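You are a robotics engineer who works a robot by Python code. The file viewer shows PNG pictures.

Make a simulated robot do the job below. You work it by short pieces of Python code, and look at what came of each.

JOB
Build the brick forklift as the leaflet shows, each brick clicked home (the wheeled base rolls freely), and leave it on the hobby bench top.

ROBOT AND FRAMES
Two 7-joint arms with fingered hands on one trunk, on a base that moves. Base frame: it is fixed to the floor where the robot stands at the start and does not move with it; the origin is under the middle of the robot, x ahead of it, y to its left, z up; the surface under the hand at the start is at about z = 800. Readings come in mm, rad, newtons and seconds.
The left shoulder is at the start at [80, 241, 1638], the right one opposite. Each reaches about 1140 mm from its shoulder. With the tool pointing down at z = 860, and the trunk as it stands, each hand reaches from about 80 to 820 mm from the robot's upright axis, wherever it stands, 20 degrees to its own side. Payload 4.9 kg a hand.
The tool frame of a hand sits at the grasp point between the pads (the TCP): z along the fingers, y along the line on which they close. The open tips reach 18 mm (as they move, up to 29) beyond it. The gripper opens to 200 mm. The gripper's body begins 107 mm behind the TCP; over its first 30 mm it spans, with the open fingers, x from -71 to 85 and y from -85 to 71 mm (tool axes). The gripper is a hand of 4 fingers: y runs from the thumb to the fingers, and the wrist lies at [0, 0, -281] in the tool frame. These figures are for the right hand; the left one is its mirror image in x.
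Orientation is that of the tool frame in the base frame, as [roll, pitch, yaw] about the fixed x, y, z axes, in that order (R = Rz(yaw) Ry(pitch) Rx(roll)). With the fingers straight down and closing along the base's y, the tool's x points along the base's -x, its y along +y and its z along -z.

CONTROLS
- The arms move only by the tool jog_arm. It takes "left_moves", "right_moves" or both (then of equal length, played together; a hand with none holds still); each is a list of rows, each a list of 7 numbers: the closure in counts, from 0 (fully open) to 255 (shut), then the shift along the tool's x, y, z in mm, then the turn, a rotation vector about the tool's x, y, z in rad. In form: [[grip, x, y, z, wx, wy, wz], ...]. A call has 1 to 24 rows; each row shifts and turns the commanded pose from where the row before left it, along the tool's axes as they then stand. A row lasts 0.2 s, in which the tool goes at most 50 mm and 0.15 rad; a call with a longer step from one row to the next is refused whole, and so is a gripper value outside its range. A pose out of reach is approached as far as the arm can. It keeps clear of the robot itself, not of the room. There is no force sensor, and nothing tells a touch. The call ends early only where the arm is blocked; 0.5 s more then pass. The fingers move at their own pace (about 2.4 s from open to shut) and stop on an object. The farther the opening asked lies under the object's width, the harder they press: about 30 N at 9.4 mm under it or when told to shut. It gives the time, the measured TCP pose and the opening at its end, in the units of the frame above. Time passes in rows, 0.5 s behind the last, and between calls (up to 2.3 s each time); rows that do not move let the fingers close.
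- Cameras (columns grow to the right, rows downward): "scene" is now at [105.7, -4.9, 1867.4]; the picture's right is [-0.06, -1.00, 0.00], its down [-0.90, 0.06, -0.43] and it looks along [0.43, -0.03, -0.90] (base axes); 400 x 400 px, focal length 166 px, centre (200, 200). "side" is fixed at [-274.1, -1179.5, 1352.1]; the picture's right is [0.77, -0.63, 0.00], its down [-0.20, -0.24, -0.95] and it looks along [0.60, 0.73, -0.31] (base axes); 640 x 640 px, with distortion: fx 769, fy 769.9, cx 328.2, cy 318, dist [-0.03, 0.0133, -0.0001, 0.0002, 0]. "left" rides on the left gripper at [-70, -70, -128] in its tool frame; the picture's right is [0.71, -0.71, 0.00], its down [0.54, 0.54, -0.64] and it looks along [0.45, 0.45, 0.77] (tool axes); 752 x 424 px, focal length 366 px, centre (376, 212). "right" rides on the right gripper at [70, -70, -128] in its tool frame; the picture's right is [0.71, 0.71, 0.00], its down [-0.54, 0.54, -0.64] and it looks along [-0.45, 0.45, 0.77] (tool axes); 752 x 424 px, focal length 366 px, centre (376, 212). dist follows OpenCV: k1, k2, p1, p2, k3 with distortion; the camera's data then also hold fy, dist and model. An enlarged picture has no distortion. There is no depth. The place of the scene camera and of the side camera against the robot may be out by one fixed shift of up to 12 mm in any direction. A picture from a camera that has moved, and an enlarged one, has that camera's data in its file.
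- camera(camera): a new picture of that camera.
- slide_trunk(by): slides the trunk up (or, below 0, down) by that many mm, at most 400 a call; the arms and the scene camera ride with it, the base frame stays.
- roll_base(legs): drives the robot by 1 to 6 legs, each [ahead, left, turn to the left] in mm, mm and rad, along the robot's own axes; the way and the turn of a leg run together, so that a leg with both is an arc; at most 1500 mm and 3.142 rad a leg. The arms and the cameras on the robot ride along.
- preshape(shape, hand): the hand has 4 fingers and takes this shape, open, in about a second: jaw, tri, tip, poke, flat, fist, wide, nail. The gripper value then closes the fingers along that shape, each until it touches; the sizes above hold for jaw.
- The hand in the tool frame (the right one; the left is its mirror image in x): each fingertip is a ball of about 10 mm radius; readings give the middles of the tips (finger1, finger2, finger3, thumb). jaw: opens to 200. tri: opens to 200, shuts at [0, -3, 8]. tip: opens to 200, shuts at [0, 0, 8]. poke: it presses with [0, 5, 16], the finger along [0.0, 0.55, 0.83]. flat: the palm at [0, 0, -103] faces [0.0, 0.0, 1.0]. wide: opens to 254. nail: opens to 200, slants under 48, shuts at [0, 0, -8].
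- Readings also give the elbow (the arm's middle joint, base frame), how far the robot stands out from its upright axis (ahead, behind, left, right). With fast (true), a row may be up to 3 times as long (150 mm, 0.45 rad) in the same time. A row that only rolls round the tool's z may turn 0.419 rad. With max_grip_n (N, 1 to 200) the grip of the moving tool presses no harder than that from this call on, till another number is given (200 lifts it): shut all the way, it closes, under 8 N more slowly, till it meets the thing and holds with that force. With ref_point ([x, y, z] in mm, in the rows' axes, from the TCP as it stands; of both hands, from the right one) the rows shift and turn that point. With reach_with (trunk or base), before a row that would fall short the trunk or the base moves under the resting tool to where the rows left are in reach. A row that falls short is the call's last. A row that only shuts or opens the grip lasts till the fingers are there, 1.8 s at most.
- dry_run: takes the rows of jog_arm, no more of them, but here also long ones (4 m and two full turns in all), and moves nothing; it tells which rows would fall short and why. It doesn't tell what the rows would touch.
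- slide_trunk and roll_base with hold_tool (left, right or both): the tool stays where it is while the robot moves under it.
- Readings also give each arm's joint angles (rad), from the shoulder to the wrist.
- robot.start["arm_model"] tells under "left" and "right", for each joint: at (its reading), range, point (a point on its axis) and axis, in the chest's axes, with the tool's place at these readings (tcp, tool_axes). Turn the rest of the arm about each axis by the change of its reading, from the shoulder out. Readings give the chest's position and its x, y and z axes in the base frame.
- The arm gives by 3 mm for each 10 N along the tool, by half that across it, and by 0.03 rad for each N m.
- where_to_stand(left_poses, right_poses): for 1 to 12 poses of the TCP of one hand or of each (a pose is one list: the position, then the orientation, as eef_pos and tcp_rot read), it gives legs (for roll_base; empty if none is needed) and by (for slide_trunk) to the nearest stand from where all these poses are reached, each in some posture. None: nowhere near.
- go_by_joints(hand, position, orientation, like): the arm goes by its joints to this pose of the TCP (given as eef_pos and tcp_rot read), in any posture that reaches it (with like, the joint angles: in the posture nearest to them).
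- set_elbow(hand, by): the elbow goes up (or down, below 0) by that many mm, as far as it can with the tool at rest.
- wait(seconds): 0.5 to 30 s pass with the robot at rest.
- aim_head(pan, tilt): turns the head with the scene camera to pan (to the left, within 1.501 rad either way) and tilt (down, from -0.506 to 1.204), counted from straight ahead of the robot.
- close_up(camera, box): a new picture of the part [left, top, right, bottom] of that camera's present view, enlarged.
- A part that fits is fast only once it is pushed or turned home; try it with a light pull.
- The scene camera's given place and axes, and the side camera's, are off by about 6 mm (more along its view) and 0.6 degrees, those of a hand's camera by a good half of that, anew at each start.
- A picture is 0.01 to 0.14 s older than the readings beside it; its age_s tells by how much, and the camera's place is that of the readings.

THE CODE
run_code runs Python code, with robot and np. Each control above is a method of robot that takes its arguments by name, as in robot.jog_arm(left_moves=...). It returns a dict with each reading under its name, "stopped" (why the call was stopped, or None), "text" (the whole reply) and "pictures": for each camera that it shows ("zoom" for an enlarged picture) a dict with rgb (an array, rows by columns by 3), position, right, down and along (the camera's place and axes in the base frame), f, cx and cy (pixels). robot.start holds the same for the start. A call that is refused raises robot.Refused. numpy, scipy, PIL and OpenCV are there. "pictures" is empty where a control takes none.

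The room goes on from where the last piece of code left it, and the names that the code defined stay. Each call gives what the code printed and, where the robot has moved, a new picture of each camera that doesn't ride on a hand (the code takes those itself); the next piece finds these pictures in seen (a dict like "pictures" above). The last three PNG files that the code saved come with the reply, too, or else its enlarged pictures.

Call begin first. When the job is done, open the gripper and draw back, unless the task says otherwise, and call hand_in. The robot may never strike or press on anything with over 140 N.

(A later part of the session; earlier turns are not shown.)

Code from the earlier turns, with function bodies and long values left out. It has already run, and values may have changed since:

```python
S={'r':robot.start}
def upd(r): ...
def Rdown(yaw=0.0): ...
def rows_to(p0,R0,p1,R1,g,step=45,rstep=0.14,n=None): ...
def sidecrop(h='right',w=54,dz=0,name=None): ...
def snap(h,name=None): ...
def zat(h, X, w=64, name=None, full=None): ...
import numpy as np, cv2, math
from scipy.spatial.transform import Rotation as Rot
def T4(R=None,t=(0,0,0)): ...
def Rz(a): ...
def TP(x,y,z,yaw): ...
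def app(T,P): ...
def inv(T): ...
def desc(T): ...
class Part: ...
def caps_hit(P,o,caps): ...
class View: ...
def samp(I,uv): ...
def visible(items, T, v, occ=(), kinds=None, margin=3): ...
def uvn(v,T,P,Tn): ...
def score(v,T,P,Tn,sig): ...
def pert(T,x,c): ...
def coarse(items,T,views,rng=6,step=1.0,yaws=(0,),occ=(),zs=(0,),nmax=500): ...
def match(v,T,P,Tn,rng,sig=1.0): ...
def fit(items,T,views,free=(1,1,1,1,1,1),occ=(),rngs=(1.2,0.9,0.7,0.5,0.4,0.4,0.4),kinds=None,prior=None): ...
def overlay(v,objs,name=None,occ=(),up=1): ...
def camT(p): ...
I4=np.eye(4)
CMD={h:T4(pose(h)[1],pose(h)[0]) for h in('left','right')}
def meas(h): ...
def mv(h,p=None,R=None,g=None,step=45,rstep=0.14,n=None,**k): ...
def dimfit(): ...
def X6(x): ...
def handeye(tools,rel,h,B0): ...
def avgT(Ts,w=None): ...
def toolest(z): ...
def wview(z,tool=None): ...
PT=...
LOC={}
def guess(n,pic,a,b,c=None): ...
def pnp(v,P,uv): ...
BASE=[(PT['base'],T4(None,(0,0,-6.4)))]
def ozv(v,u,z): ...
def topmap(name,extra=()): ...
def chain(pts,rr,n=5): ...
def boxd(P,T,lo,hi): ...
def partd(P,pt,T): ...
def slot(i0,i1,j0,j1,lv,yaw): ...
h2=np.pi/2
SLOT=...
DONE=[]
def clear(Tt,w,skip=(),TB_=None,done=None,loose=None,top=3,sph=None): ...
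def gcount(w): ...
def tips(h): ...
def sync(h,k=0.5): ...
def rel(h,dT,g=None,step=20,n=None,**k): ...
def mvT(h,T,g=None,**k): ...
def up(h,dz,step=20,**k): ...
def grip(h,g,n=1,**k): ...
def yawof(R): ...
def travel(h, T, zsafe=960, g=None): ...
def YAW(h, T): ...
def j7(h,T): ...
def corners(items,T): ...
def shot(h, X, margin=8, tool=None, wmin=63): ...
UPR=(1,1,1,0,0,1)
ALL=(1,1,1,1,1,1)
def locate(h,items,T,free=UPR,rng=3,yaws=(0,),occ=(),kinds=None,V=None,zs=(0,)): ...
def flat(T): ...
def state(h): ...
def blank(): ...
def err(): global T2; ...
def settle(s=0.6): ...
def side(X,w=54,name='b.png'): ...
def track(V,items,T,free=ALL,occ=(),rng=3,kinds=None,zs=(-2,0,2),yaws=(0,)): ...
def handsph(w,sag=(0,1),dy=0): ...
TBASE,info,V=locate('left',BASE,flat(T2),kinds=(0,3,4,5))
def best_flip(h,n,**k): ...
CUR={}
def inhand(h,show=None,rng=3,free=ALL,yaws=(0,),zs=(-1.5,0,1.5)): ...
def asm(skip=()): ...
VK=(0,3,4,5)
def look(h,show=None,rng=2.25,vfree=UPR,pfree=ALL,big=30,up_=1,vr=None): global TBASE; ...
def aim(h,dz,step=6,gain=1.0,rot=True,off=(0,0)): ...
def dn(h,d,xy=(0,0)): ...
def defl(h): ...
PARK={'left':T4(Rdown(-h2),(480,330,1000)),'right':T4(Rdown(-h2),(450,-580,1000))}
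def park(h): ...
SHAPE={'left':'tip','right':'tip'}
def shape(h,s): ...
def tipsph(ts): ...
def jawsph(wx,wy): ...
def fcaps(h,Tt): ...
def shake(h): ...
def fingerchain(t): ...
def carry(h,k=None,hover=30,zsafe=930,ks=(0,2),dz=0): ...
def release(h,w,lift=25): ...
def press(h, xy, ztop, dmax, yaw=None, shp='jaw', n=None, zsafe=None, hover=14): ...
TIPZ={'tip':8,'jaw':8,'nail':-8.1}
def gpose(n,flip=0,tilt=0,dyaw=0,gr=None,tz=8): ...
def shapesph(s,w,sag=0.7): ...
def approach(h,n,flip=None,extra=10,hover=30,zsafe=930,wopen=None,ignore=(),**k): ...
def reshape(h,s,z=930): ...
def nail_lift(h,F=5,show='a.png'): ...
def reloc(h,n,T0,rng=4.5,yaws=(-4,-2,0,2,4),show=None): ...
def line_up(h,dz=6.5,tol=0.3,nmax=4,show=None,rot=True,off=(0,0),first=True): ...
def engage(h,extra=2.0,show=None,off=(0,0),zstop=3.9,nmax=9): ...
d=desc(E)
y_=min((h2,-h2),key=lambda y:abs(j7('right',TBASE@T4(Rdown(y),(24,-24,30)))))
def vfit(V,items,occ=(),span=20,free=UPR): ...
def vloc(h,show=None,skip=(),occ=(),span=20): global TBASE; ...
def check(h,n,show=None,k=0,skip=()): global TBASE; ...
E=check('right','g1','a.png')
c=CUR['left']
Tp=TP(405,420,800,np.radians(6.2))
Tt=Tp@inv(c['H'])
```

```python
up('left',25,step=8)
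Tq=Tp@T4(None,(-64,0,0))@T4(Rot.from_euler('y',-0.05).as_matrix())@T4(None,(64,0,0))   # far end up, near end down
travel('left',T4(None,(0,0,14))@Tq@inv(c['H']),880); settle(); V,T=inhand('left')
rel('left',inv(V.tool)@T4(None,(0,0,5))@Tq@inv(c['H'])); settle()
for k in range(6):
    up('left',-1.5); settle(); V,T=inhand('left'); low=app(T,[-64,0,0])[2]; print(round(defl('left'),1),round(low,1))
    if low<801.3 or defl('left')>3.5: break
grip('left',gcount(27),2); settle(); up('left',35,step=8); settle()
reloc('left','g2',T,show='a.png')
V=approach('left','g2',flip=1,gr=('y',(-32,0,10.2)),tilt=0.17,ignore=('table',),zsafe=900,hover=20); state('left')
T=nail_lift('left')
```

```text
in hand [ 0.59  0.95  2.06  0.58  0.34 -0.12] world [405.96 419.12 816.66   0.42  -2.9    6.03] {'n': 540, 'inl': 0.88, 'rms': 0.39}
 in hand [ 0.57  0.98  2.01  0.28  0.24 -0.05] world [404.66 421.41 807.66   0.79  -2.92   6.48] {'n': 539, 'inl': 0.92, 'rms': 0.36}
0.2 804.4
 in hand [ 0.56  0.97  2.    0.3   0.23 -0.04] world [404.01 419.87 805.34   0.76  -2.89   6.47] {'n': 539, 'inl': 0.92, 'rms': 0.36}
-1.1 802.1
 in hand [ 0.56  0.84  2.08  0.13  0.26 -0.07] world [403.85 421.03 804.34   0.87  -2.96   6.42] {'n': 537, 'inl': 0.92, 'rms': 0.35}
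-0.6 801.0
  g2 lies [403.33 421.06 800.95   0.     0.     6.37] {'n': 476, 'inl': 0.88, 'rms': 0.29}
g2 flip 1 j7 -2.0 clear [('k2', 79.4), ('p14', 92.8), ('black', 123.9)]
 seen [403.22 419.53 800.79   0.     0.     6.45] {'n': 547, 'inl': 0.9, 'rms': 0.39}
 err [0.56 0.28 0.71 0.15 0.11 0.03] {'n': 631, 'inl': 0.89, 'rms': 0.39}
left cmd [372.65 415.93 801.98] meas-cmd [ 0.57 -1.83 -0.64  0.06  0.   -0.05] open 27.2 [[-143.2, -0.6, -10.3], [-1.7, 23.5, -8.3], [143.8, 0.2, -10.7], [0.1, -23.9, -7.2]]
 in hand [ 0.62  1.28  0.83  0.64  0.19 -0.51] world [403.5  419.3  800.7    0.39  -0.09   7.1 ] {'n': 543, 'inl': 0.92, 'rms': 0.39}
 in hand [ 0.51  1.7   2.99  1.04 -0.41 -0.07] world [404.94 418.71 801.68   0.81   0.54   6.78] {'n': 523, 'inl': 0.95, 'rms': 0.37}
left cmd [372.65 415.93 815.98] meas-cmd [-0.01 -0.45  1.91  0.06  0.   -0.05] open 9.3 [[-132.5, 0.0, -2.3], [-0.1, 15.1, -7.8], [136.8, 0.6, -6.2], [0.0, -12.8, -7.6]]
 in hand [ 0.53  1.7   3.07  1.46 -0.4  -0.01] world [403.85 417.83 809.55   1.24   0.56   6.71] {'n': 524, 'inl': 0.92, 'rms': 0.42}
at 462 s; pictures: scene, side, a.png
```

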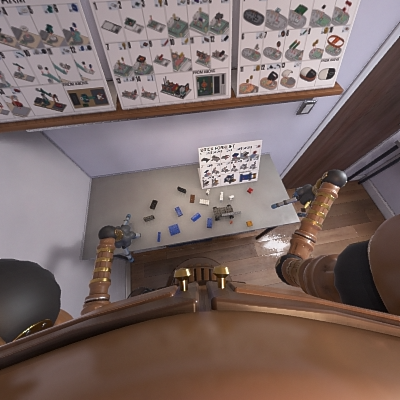

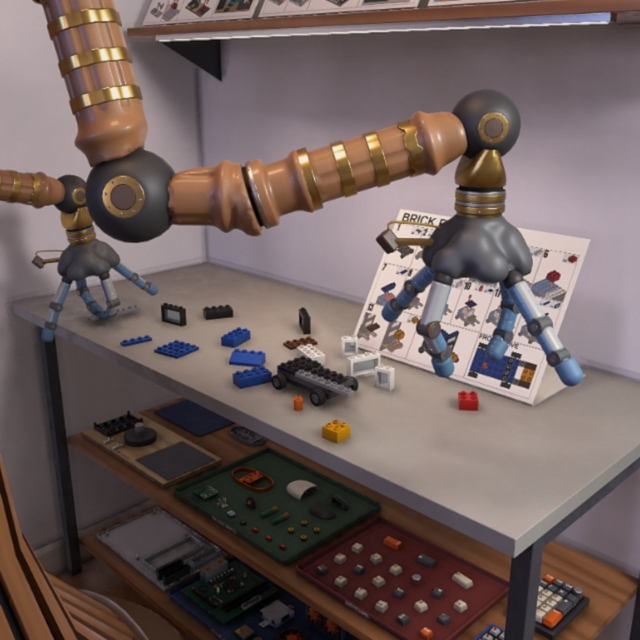

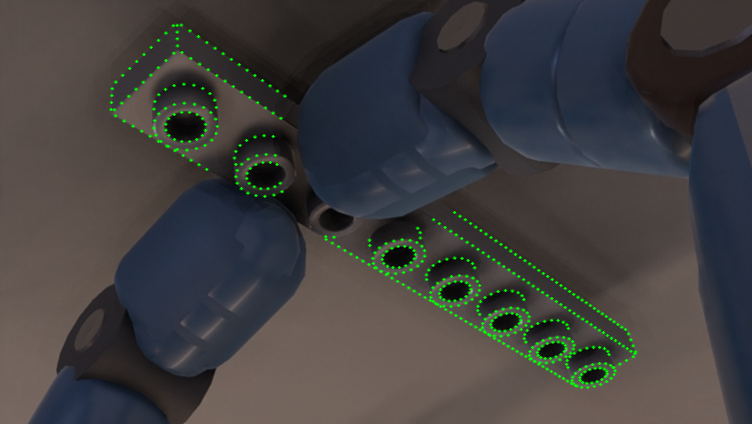

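```python
up('left',8,step=4); shake('left'); V,T=inhand('left'); state('left')
c=CUR['left']; Tt=flat(TBASE)@SLOT['g2']@TP(0,0,0,np.pi)@inv(c['H'])
print(j7('left',Tt),clear(T4(None,(0,0,3.4))@Tt,0,('g2',),top=6,sph=tipsph(tips('left'))))
print(robot.dry_run(left_moves=rows_to(CMD['left'][:3,3],CMD['left'][:3,:3],Tt[:3,3],Tt[:3,:3],255,45,0.14)[:24])['text']); blank()
```

```text
in hand [ 0.58  1.7   3.12  1.49 -0.43  0.01] world [404.17 417.76 817.37   1.22   0.5    6.7 ] {'n': 523, 'inl': 0.94, 'rms': 0.46}
left cmd [372.65 415.93 823.98] meas-cmd [ 0.52 -0.29  1.69  0.06  0.   -0.05] open 9.3 [[-132.5, 0.0, -2.3], [-0.1, 15.1, -7.8], [136.8, 0.6, -6.2], [0.0, -12.8, -7.6]]
0.9373121418827246 [('V.g1', -0.3), ('table', 7.4), ('V.p24', 9.6), ('base', 13.3), ('V.p34', 16.2), ('wheel', 17.5)]
left hand would fall short: row 16 (row 16: the arm is stretched; short by 28.0 mm and 0.052 rad; the last pose is in reach with the trunk moved by -50.0 mm; with reach_with the robot looks for a place from which the rows are in reach)
left fingertips at the last pose, as now bent (base frame): [[553.0, -391.0, 815.0], [553.0, -261.0, 845.0], [524.0, -128.0, 867.0], [525.0, -264.0, 844.0]]
at 466 s; pictures: scene, side, a.png
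```

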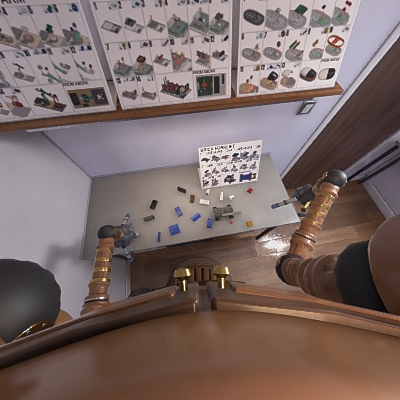

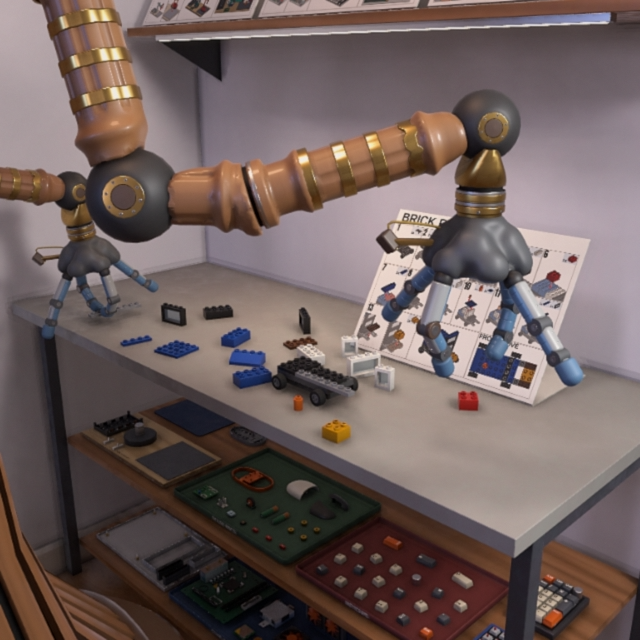

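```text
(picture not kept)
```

```python
PARK['right']=T4(Rdown(-h2),(440,-660,1000)); park('right')
up('left',90,step=15)
r=upd(robot.slide_trunk(by=-100,hold_tool='left')); settle(); print(r['chest position'],r['left_joint angles'])
for h in CMD: print(h,desc(inv(CMD[h])@meas(h))); CMD[h]=meas(h)
V,T=inhand('left')
carry('left',k=2,zsafe=905,dz=3); print(S['r']['left_joint angles']); E=line_up('left',8.5,show='a.png',off=(0.25,0.25))
side(TBASE[:3,3]+[0,-30,0]);
```

```text
[2.8, -1.1, 1542.0] [-0.489, -0.534, 0.737, 2.217, 0.358, -1.618, -1.55]
left [ 1.03 -1.07 -0.25  0.06  0.   -0.05]
right [  0.04   2.02 100.35  -0.02  -0.    -0.09]
 in hand [ 0.16  1.04  2.93 -2.12 -0.63  0.07] world [404.06 418.77 909.9   -2.28   0.76   6.06] {'n': 523, 'inl': 0.94, 'rms': 0.44}
g2 k 2 j7 0.95 clear [('V.g1', 2.6), ('table', 6.5), ('V.p24', 9.6), ('base', 13.5)]
[-0.869, 0.677, 0.014, 0.827, -0.082, -1.67, 0.967]
 off [-0.66  0.32 32.18 -3.81 -0.12  1.05] | hand [ 0.31  1.85  3.73  1.78 -0.63 -0.11] | veh [ 506.49 -186.73  832.32  -84.17] 0.94 0.88 473
 off [ 0.42 -0.05  5.79  0.22  0.14  0.11] | hand [ 0.35  1.9   3.8   1.84 -0.62 -0.15] | veh [ 505.67 -186.54  831.29  -84.05] 0.93 0.91 357
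 off [-0.04  0.53  8.36 -0.35  0.38  0.22] | hand [ 0.38  1.95  3.87  1.85 -0.61 -0.16] | veh [ 505.43 -186.34  832.95  -84.11] 0.94 0.88 349
at 481 s; pictures: scene, side, a.png, b.png
```

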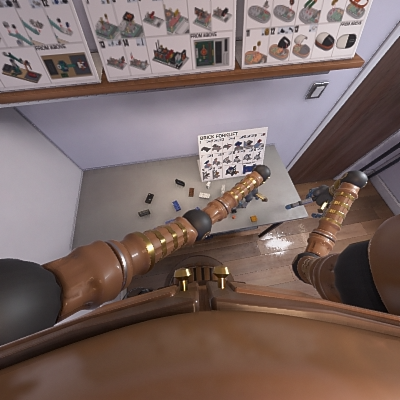

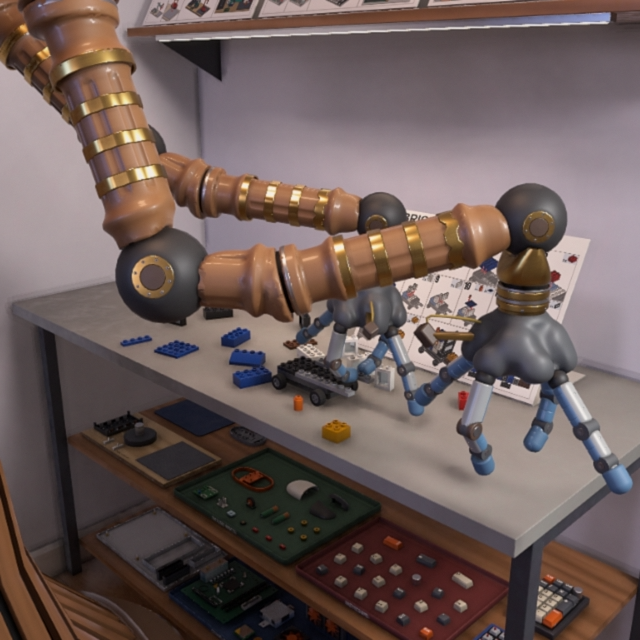

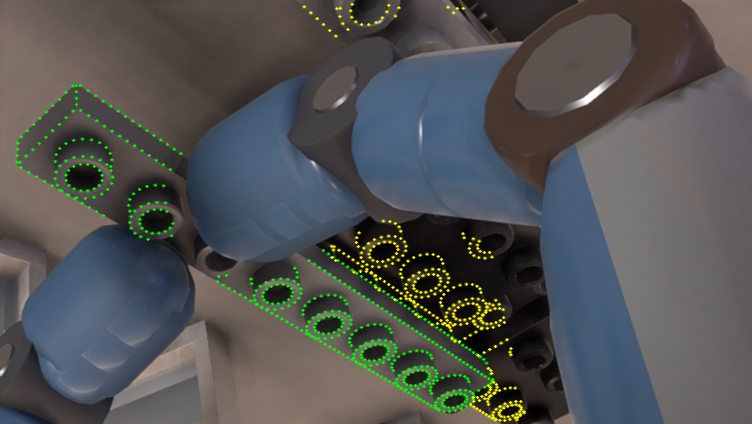

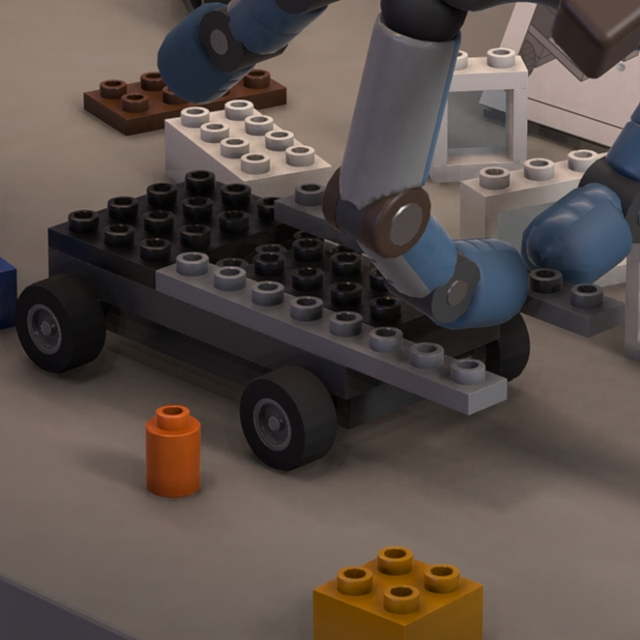

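```python
E=engage('left',0,'a.png',off=(0.25,0.25),zstop=4.1,nmax=7); state('left')
side(TBASE[:3,3]+[0,-30,0]);
```

```text
off [ 0.19  0.57  8.62  3.16  0.33 -0.41] | hand [ 0.41  1.48  3.7  -1.71 -0.61 -0.13] | veh [ 505.53 -186.27  832.87  -84.12] 0.94 0.9 352
 off [ 0.67 -0.12  7.32  3.31  0.26 -0.42] | hand [ 0.4   1.47  3.7  -1.82 -0.62 -0.13] | veh [ 506.03 -186.4   832.85  -84.12] 0.94 0.86 357
 off [ 0.68 -0.22  6.13  1.64  0.27 -0.23] | hand [ 0.38  1.45  3.48 -0.15 -0.61 -0.13] | veh [ 505.15 -186.01  832.93  -83.99] 0.91 0.92 355
 off [-0.64  0.43  3.18  1.75  0.43  0.05] | hand [ 0.45  1.42  3.47 -0.21 -0.51 -0.35] | veh [ 506.47 -187.47  833.16  -84.13] 0.89 0.92 349
left cmd [ 537.1  -262.51  841.07] meas-cmd [-1.97 -0.4   0.42  0.13  0.45 -0.26] open 9.1 [[-131.8, 0.1, -2.2], [-0.3, 14.3, -7.7], [137.4, -0.1, -6.1], [-0.4, -13.2, -7.4]]
at 485 s; pictures: scene, side, a.png, b.png
```

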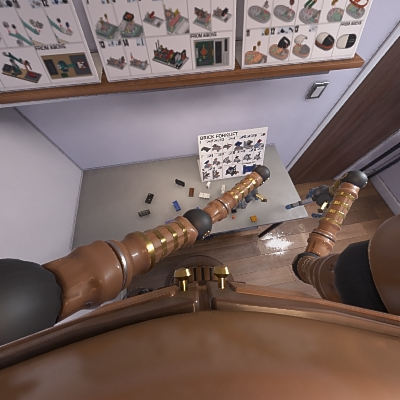

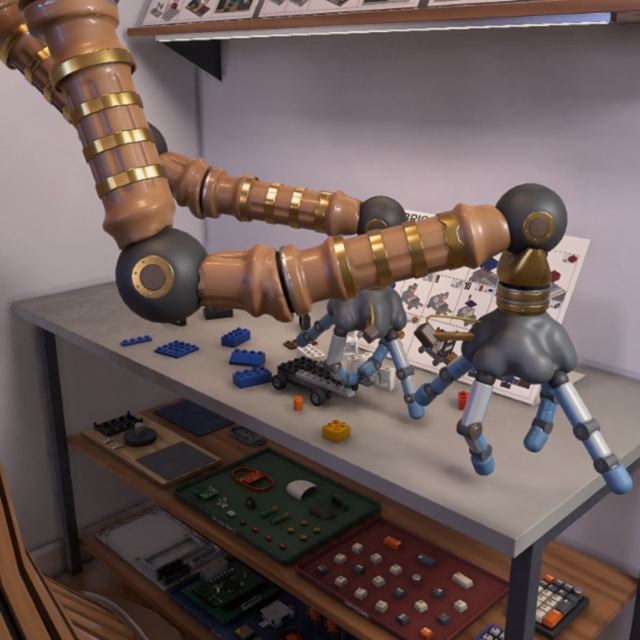

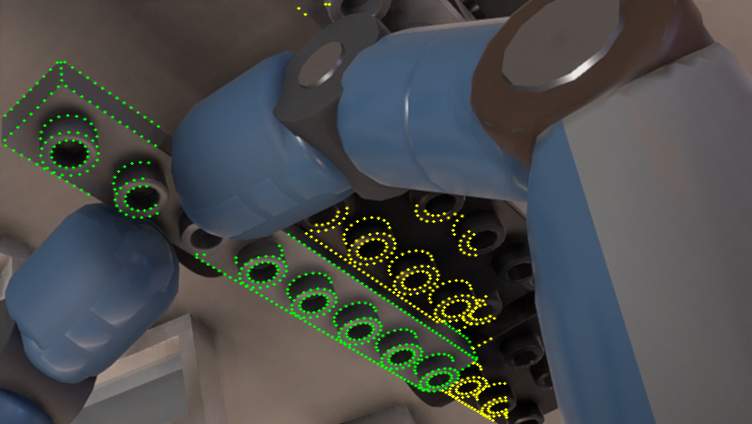

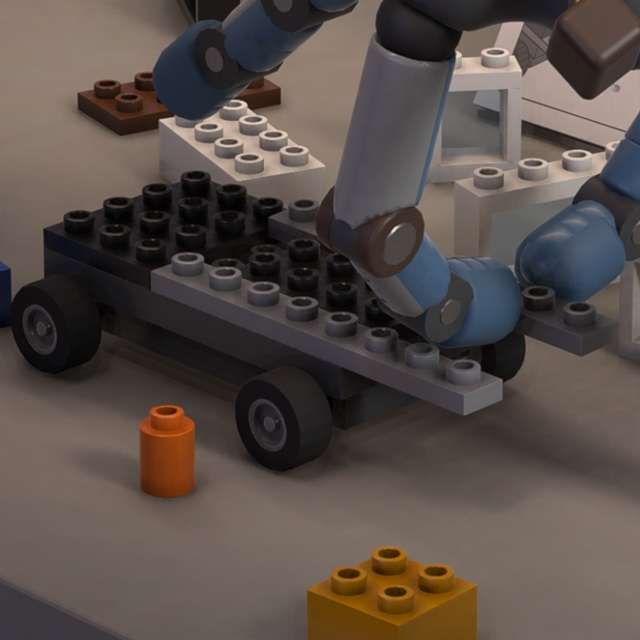

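```python
release('left',27,40); E=check('left','g2',k=2); d=desc(E); assert np.abs(d[:2]).max()<1.0 and d[2]<4.3
travel('left',T4(Rdown(-h2),(520,250,910)),910)
r=upd(robot.slide_trunk(by=100)); settle()
for h in CMD: CMD[h]=meas(h)
y_=min((h2,-h2),key=lambda y:abs(j7('right',TBASE@T4(Rdown(y),(24,24,30)))))
press('right',(24,24),6.4+4.2+3,12,yaw=y_,shp='tip',n='g2',zsafe=940)
grip('right',gcount(70),2); settle(); E=check('right','g2','a.png'); side(TBASE[:3,3]+[0,-30,0]);
```

```text
check g2 [-0.73  0.51  2.74  0.85  0.88  0.24] | veh [ 506.44 -186.98  832.71  -84.16] 0.93 0.86 674
 press aim [-2.42 -0.7  11.43] {'n': 976, 'inl': 0.94, 'rms': 0.4}
 sank 3.5 defl 8.5 [ 2.07  2.1  -8.27 -0.    0.2   0.  ]
 defl 12.2
 check g2 [-0.08  0.02  0.22 -0.08 -0.02 -0.09] | veh [ 505.21 -176.81  832.1   -83.89] 0.95 0.93 1174
at 515 s; pictures: scene, side, a.png, b.png
```

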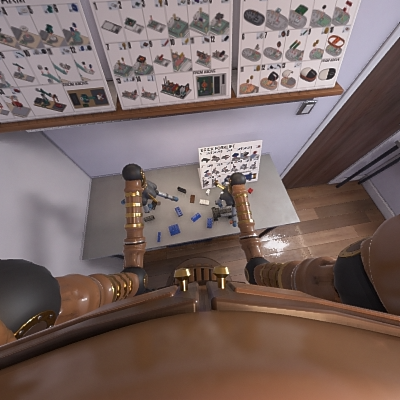

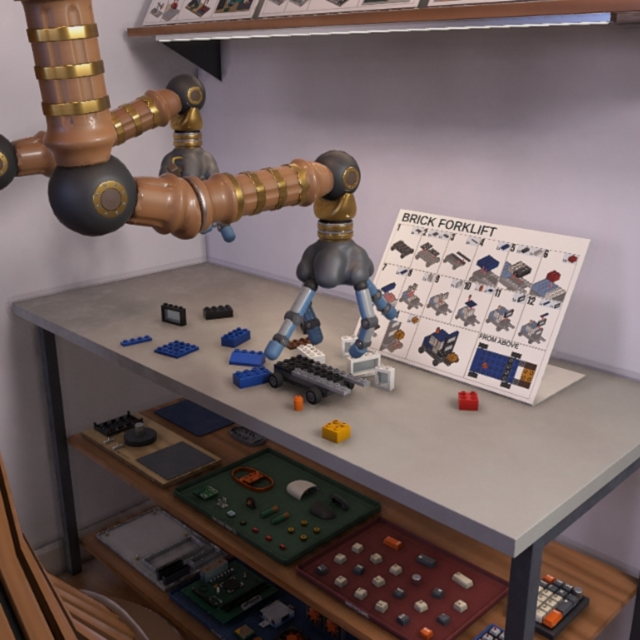

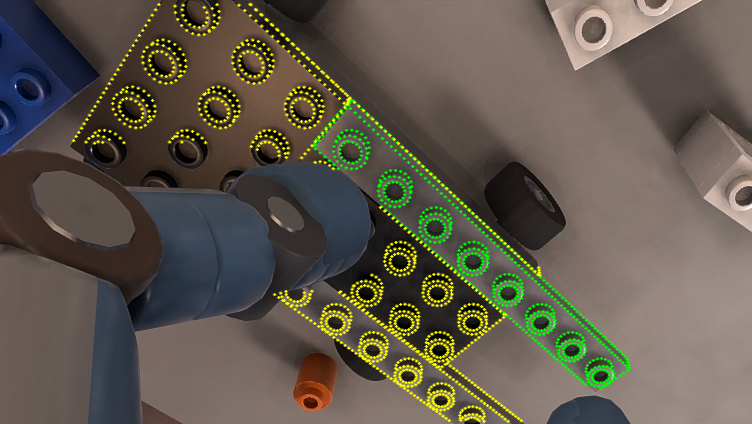

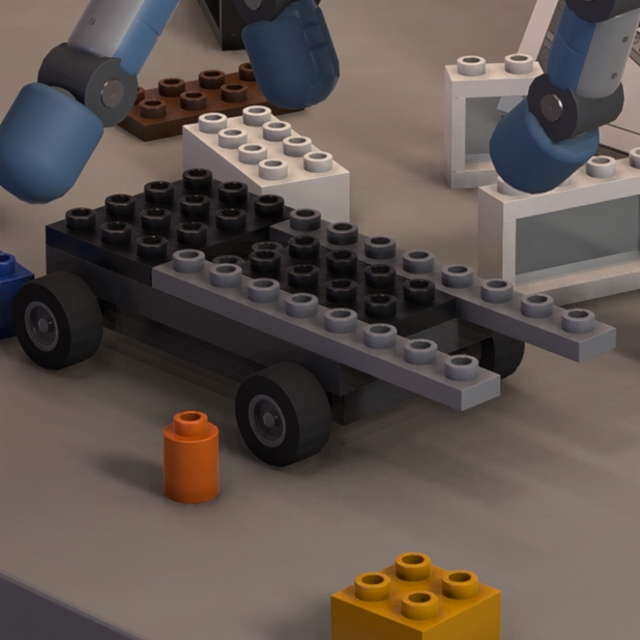

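```python
DONE.append('g2')
def roll(h,dist,xy,ztop,yaw):
    global TBASE
    grip(h,gcount(4 if SHAPE[h]=='tip' else 8),2); L=T4(Rdown(yaw),(xy[0],xy[1],ztop+19.5))
    Tt=T4(None,(0,0,14))@flat(TBASE)@L; travel(h,Tt,Tt[2,3]); settle()
    V,info=vloc(h); rel(h,inv(V.tool)@T4(None,(0,0,2))@TBASE@L,step=5); settle()
    up(h,-4.5,step=1.5); settle()
    d=TBASE[:3,0]*dist; mv(h,CMD[h][:3,3]+d,step=3); settle(1); up(h,4,step=1); up(h,35,step=10); settle()
    TBASE=T4(None,d)@TBASE; grip(h,gcount(70),2); settle(); V,info=vloc(h); print('veh',desc(TBASE),info)
roll('right',30,(16,0),10.6,0.0)
def options(n,grs,tilts=(0,-.05,.05),dys=(0,-.1,.1),extra=9,s='tip'):
    for gr in grs:
        out=[]
        for t in tilts:
            for dy in dys:
                Gp,w=gpose(n,0,tilt=t,dyaw=dy,gr=gr,tz=TIPZ[s]); c=[q for q in clear(LOC[n]@Gp,w+extra,(n,),sph=shapesph(s,w+extra),top=3) if q[0]!='table' or q[1]<0][0]; out.append((c[1],c[0],t,dy))
        print(n,s,gr,out[0],'best',sorted(out)[::-1][:2])
for n in('bl1','bl2','white','black'):
    options(n,[('x',(0,0,14)),('y',(0,0,15.5))]); options(n,[('x',(0,0,14))],s='jaw',tilts=(0,),dys=(0,))
blank()
```

```text
veh [ 508.49 -206.    831.81    0.      0.    -84.16] {'n': 2190, 'inl': 0.93, 'rms': 0.35}
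bl1 tip ('x', (0, 0, 14)) (4.9, 'brown', 0, 0) best [(11.2, 'white', -0.05, -0.1), (9.9, 'brown', -0.05, 0)]
bl1 tip ('y', (0, 0, 15.5)) (39.0, 'roof', 0, 0) best [(41.0, 'roof', 0.05, 0), (39.0, 'roof', 0, 0)]
bl1 jaw ('x', (0, 0, 14)) (37.2, 'roof', 0, 0) best [(37.2, 'roof', 0, 0)]
bl2 tip ('x', (0, 0, 14)) (2.3, 'slope', 0, 0) best [(2.3, 'slope', 0, 0), (1.5, 'orange', -0.05, 0.1)]
bl2 tip ('y', (0, 0, 15.5)) (2.2, 'white', 0, 0) best [(13.2, 'wheel', -0.05, -0.1), (12.9, 'wheel', 0, -0.1)]
bl2 jaw ('x', (0, 0, 14)) (11.9, 'wheel', 0, 0) best [(11.9, 'wheel', 0, 0)]
white tip ('x', (0, 0, 14)) (-15.7, 'leaf', 0, 0) best [(-6.6, 'leaf', -0.05, -0.1), (-11.0, 'leaf', 0, -0.1)]
white tip ('y', (0, 0, 15.5)) (1.6, 'wb', 0, 0) best [(2.0, 'wb', 0.05, 0), (1.6, 'wb', 0, 0)]
white jaw ('x', (0, 0, 14)) (-10.5, 'wb', 0, 0) best [(-10.5, 'wb', 0, 0)]
black tip ('x', (0, 0, 14)) (4.7, 'bl1', 0, 0) best [(17.5, 'bl1', -0.05, -0.1), (12.4, 'bl1', 0, -0.1)]
black tip ('y', (0, 0, 15.5)) (-16.2, 'k2', 0, 0) best [(-11.1, 'k2', 0.05, 0.1), (-11.9, 'k2', 0, 0.1)]
black jaw ('x', (0, 0, 14)) (15.2, 'k2', 0, 0) best [(15.2, 'k2', 0, 0)]
at 533 s; pictures: scene, side, a.png
```

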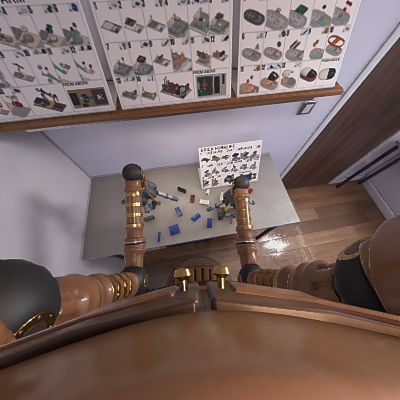

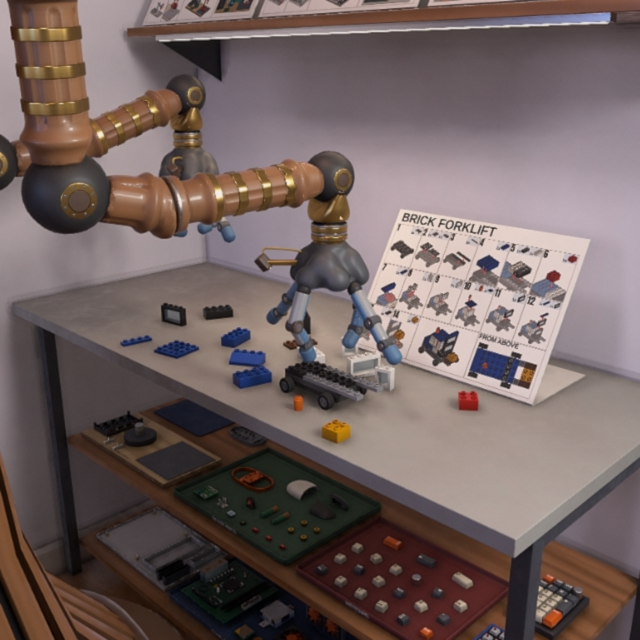

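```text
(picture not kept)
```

```python
SLOT['bl1'],SLOT['bl2']=SLOT['bl2'],SLOT['bl1']
def pad_lift(h,F=12,show='a.png',lift=14):
    grip(h,255,3,max_grip_n=F); settle(1); state(h); V,T=inhand(h)
    up(h,lift,step=4); settle(1); V,T=inhand(h,show); state(h); return T
reshape('right','jaw')
V=approach('right','bl2',gr=('x',(0,0,14)))
T=pad_lift('right',10); side(T[:3,3]);
```

```text
bl2 flip 0 j7 -0.54 clear [('wheel', 11.9), ('slope', 26.3), ('base', 26.7)]
 seen [440.49 -87.05 799.64   0.     0.    -7.65] {'n': 560, 'inl': 0.97, 'rms': 0.32}
 err [ 0.18  0.58  0.19 -0.35  0.45 -0.15] {'n': 586, 'inl': 0.95, 'rms': 0.36}
right cmd [437.98 -88.1  822.56] meas-cmd [ 0.24  1.11  1.45 -0.01 -0.26  0.37] open 51.1 [[22.3, 0.7, 7.6], [-0.5, 37.7, 7.4], [-22.6, -0.3, 7.7], [0.4, -40.5, 7.2]]
 in hand [-0.7  -0.66 -0.79 -0.53  0.03 -0.25] world [439.06 -88.05 800.86  -0.42  -0.19  -7.45] {'n': 517, 'inl': 0.96, 'rms': 0.37}
 in hand [-0.7  -0.68 -0.8  -0.48 -0.02 -0.22] world [439.42 -87.76 814.32  -0.5   -0.07  -7.52] {'n': 517, 'inl': 0.96, 'rms': 0.36}
right cmd [437.98 -88.1  836.56] meas-cmd [ 0.08  2.14  2.45 -0.01 -0.26  0.37] open 51.1 [[22.3, 0.7, 7.6], [-0.5, 37.7, 7.4], [-22.6, -0.3, 7.7], [0.4, -40.5, 7.2]]
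at 547 s; pictures: scene, side, a.png, b.png
```

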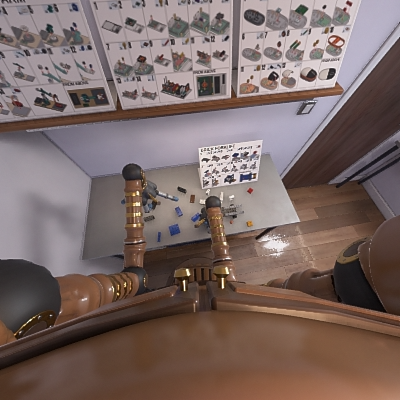

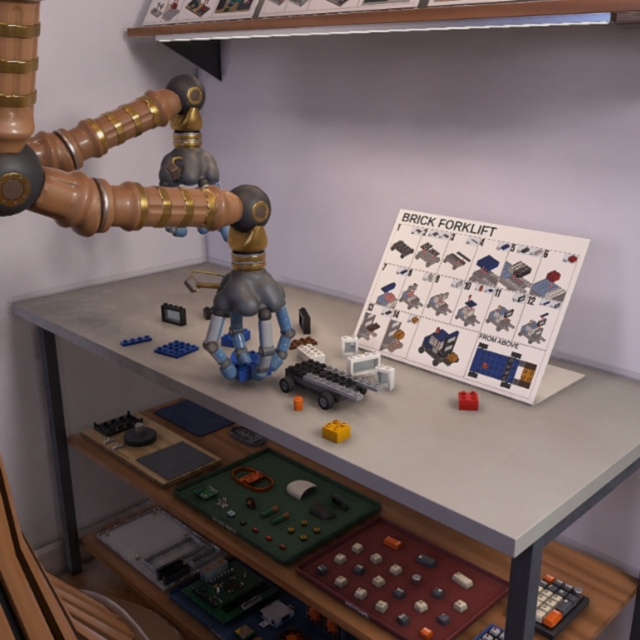

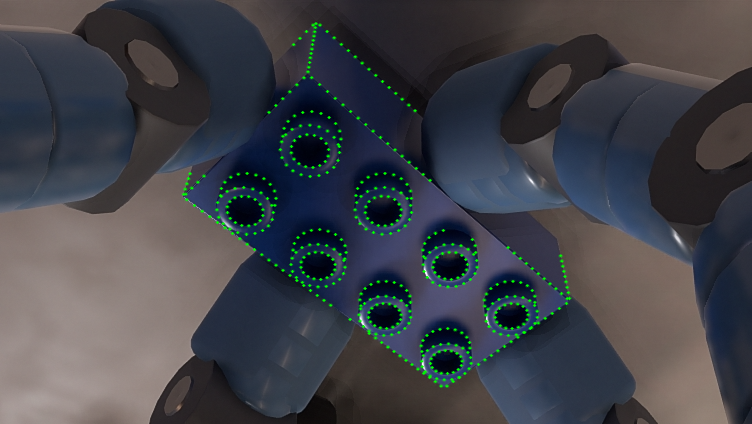

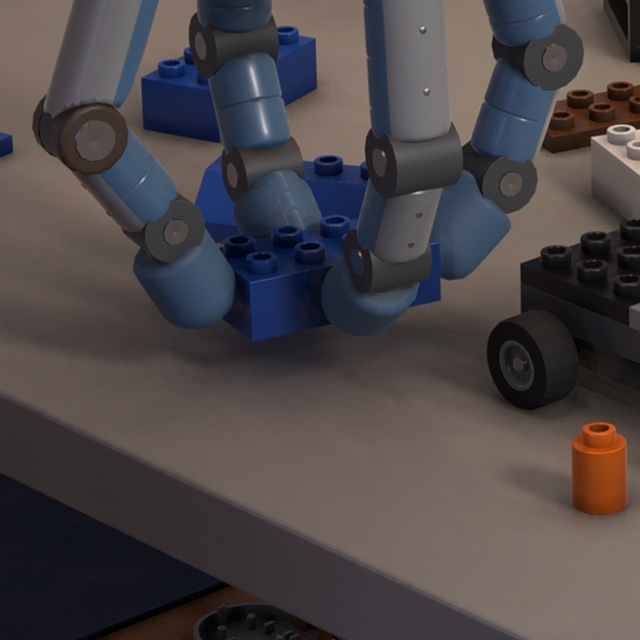

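```python
def look(h,show=None,rng=2.25,vfree=UPR,pfree=ALL,up_=1,vr=None):
    global TBASE
    c=CUR[h]; n=c['n']; it=[(PT[n],I4)]; Tm=meas(h)
    V=shot(h,corners(it,Tm@c['H']),margin=4); tool=V.tool
    if PT[n].kind=='round' and pfree==ALL: pfree=(1,1,1,1,1,0)
    T,i1=track(V,it,tool@c['H'],pfree,rng=rng,zs=(-1,0,1)); c['H']=inv(tool)@T
    ctr=app(TBASE,c['slot'][:3,3]); X=corners(asm(),TBASE); X=ctr+np.clip(X-ctr,[-70,-70,-45],[70,70,45])
    V2=shot(h,np.vstack([X,corners(it,TBASE@c['slot'])]),margin=0,tool=tool)
    Tb,i2=track(V2,asm(),flat(TBASE),vfree,occ=[(PT[n],T)],rng=vr or max(rng,3),zs=(-1.5,0,1.5),kinds=VK)
    TBASE=Tb; c['tool']=tool; c['T']=T; c['q']=(i1['inl'],i2['inl'],i2['n'])
    Ev=T4(Tb[:3,:3].T@T[:3,:3]@c['slot'][:3,:3].T,app(inv(Tb),T[:3,3])-c['slot'][:3,3]); c['E']=Ev
    print(' off',desc(Ev),'| veh',desc(Tb)[[0,1,2,5] if vfree==UPR else slice(None)],*c['q'])
    if show: overlay(V2,[(it,T),(asm(),Tb)],show,up=up_)
    assert i1['inl']>0.7 and i2['inl']>0.72, 'poor fit'
    return Ev
up('right',30,step=10)
carry('right',zsafe=915,dz=3); E=line_up('right',7,show='a.png',tol=0.4)
E=engage('right',4,'a.png'); state('right'); side(TBASE[:3,3]+[0,0,10]);
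```

```text
bl2 k 0 j7 -0.1 clear [('V.p34', 2.8), ('base', 9.0), ('V.g2', 15.2), ('V.g1', 15.5)]
 off [ 0.22  3.62 31.24 -0.03 -0.19  0.  ] | veh [ 508.34 -205.92  831.94  -84.18] 0.95 0.91 932
 off [-1.47 -2.25  5.68  0.07  0.12  0.29] | veh [ 507.61 -207.34  830.95  -84.18] 0.96 0.96 805
 off [-0.23  0.42  6.26 -0.06  0.07 -0.26] | veh [ 508.51 -206.42  831.94  -84.16] 0.96 0.96 784
 off [ 0.35 -0.51  6.49 -0.01  0.04 -0.26] | veh [ 508.84 -206.46  832.66  -84.18] 0.96 0.95 782
 off [ 0.29 -0.53  6.51  0.    0.04 -0.26] | veh [ 508.82 -206.46  832.63  -84.18] 0.96 0.96 783
 off [-0.64  0.43  5.31 -0.4   0.43 -0.54] | veh [ 508.24 -206.08  831.78  -84.22] 0.96 0.95 780
 off [-0.04  0.46  4.65 -0.38  0.4  -0.56] | veh [ 508.06 -206.6   831.83  -84.1 ] 0.96 0.96 778
 off [-0.   -0.    3.55 -0.15  0.33 -0.01] | veh [ 508.18 -206.5   832.01  -84.37] 0.96 0.96 778
 off [-0.03 -0.04  3.3  -0.14  0.25 -0.01] | veh [ 508.03 -206.84  831.71  -84.4 ] 0.96 0.95 774
right cmd [ 504.52 -159.21  859.32] meas-cmd [ 0.31 -1.03 -2.67 -0.18  0.27  0.19] open 52.0 [[21.6, -0.3, 8.1], [0.0, 37.8, 7.2], [-22.6, -0.3, 7.7], [0.4, -38.2, 7.2]]
at 561 s; pictures: scene, side, a.png, b.png
```

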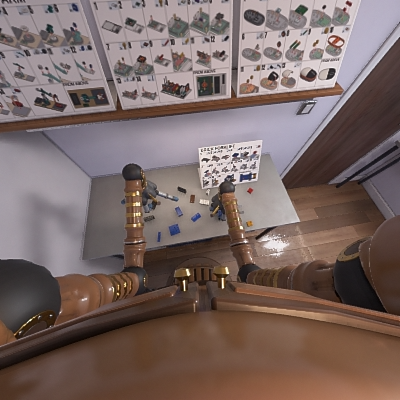

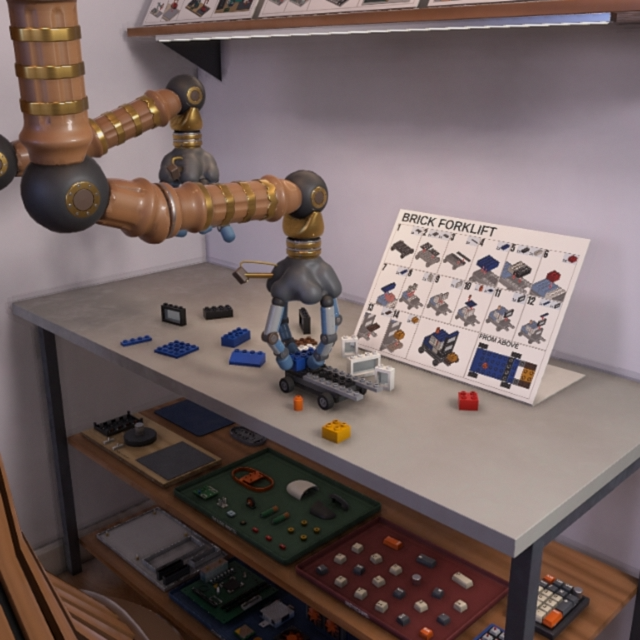

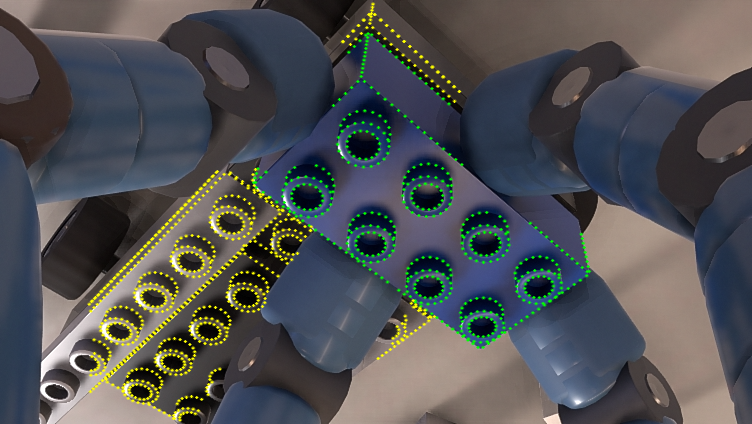

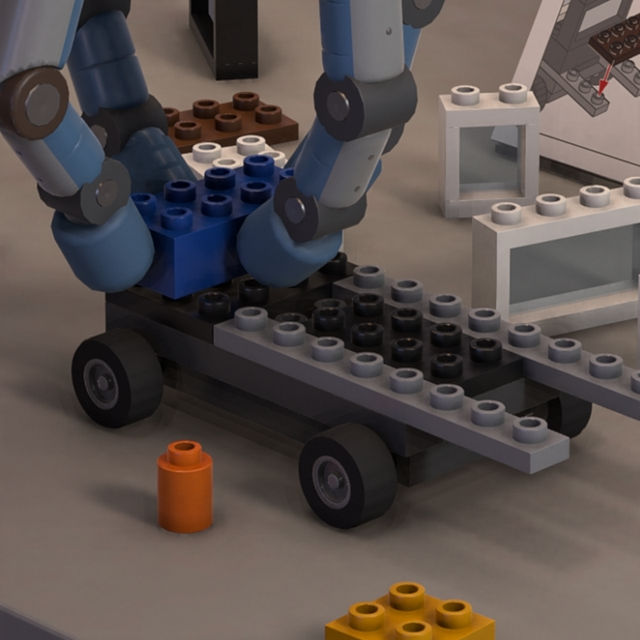

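```python
def finish(h,n,xy,dmax,w,shp='jaw',yaw=None,lift=28,show='a.png'):
    k=CUR[h]['k']; release(h,w,lift); E=check(h,n,k=k); d=desc(E); assert np.abs(d[:2]).max()<1.0 and d[2]<4.3,'not in the lead-in'
    top=SLOT[n][2,3]+PT[n].h+4.2
    press(h,xy,top+max(0,d[2]),dmax,yaw=yaw,shp=shp,n=n)
    grip(h,gcount(80),2); settle(); E=check(h,n,show,k=k); return E
E=finish('right','bl2',(-44,0),15,76); side(TBASE[:3,3]+[0,0,10]);
```

```text
check bl2 [-0.07  0.02  3.25 -0.07  0.29 -0.05] | veh [ 510.14 -226.11  831.69  -84.31] 0.96 0.94 1116
 press aim [-0.12  1.29  9.74] {'n': 237, 'inl': 0.96, 'rms': 0.37}
 sank 2.0 defl 13.0 [ -0.32  -1.62 -11.37  -0.03   0.24  -0.17]
 defl 12.5
 check bl2 [-0.17  0.01  0.25  0.17  0.05  0.05] | veh [ 509.46 -223.18  831.89  -84.44] 0.96 0.94 1506
at 583 s; pictures: scene, side, a.png, b.png
```

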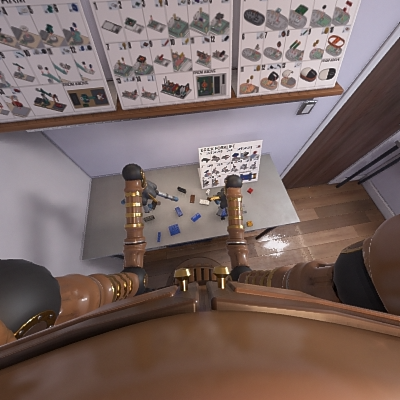

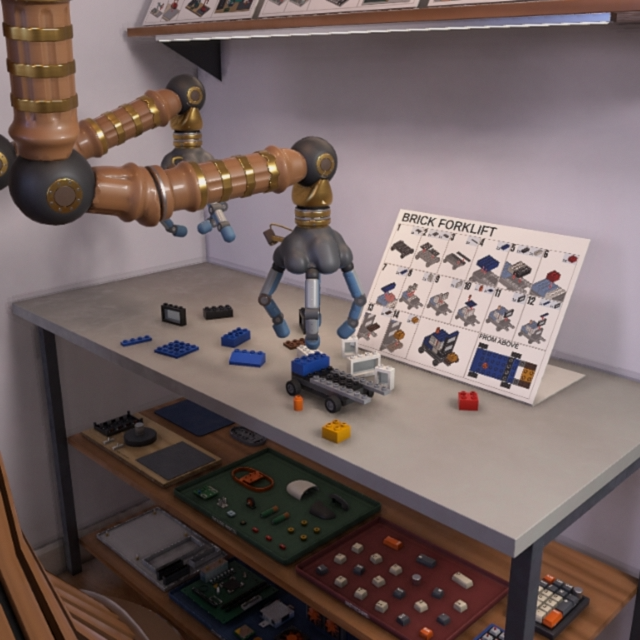

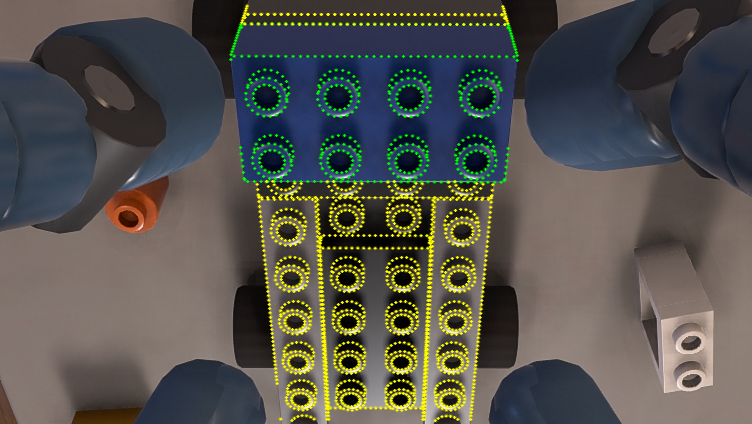

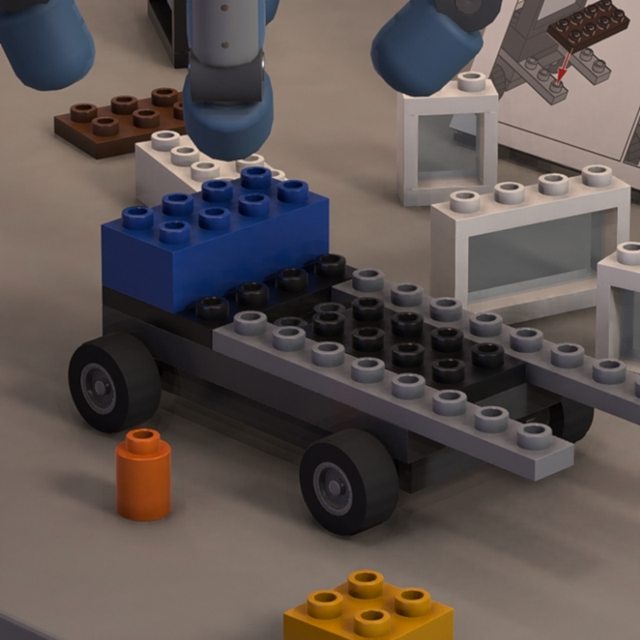

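```python
DONE.append('bl2')
def auto(h,n,gr,extra=10,flip=None,dys=(0,),tilts=(0,-.03,.03,-.055,.055),want=7):
    s=SHAPE[h]; tz=TIPZ[s]
    if flip is None: flip=best_flip(h,n,gr=gr,tz=tz)
    out=[]
    for dy in dys:
        for t in tilts:
            Gp,w=gpose(n,flip,tilt=t,dyaw=dy,gr=gr,tz=tz); c=clear(LOC[n]@Gp,w+extra,(n,),sph=shapesph(s,w+extra),top=4)
            m=min(v+(4 if k=='table' else 0) for k,v in c); out.append((min(m,want)-10*abs(t)-10*abs(dy),t,dy))
    _,t,dy=max(out); return dict(flip=flip,tilt=t,dyaw=dy,gr=gr,extra=extra)
reshape('right','tip',960)
k=auto('right','bl1',('x',(0,0,14))); print(k)
V=approach('right','bl1',**k)
T=pad_lift('right',10)
up('right',30,step=10)
carry('right',zsafe=925,dz=3); E=line_up('right',7,show='a.png',tol=0.45,nmax=3,off=(0.3,0))
```

```text
{'flip': 0, 'tilt': -0.03, 'dyaw': 0, 'gr': ('x', (0, 0, 14)), 'extra': 10}
bl1 flip 0 j7 -0.24 clear [('table', 3.3), ('brown', 7.8), ('white', 10.6)]
!! travel off [-15.94  -2.69 -32.24  -2.23   5.27  -0.73]
 seen [533.5  113.96 800.35   0.     0.    24.85] {'n': 594, 'inl': 0.98, 'rms': 0.35}
 err [15.56 -2.27 58.47  3.28 -4.12  0.71] {'n': 594, 'inl': 0.98, 'rms': 0.35}
right cmd [513.49 139.34 762.92] meas-cmd [ -70.42   -5.44 -107.05  -10.69   12.2    -3.7 ] open 0.1 [[117.9, -0.2, 5.4], [0.0, 6.4, 7.7], [-115.1, -0.2, 6.2], [-0.5, -7.0, 7.8]]
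 in hand [16.49 -2.25 58.99  3.19 -3.84  0.87] world [533.34 114.56 799.94   0.2   -0.14  24.83] {'n': 594, 'inl': 0.97, 'rms': 0.33}
 in hand [16.56 -0.07 67.72  2.87 -3.85  0.56] world [532.77 115.11 799.03   0.21  -0.24  24.95] {'n': 594, 'inl': 0.98, 'rms': 0.34}
right cmd [513.49 139.34 776.92] meas-cmd [ -68.52   -7.51 -100.3   -10.47   12.18   -3.4 ] open 0.1 [[115.1, -0.4, 6.5], [0.0, 6.4, 7.7], [-115.1, -0.2, 6.2], [-0.5, -7.0, 7.8]]
bl1 k 0 j7 0.07 clear [('V.bl2', 61.7), ('V.g1', 68.4), ('V.g2', 69.1), ('V.p24', 69.6)]
!! travel off [-51.53  14.61 -52.48  -3.85   9.06  -1.77]
 off [41.84 23.76 79.08  4.5   7.64  1.22] | veh [ 509.49 -223.62  831.93  -84.28] 0.22 0.94 1192
Traceback (most recent call last):
  File "code68", line 17, in <module>
    carry('right',zsafe=925,dz=3); E=line_up('right',7,show='a.png',tol=0.45,nmax=3,off=(0.3,0))
                                     ~~~~~~~^^^^^^^^^^^^^^^^^^^^^^^^^^^^^^^^^^^^^^^^^^^^^^^^^^^^
  File "code54", line 3, in line_up
    E=look(h,rng=3.75,vr=6) if first else CUR[h]['E']
      ~~~~^^^^^^^^^^^^^^^^^
  File "code66", line 15, in look
    assert i1['inl']>0.7 and i2['inl']>0.72, 'poor fit'
           ^^^^^^^^^^^^^^^^^^^^^^^^^^^^^^^^
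AssertionError: poor fit
at 612 s; pictures: scene, side, a.png
```

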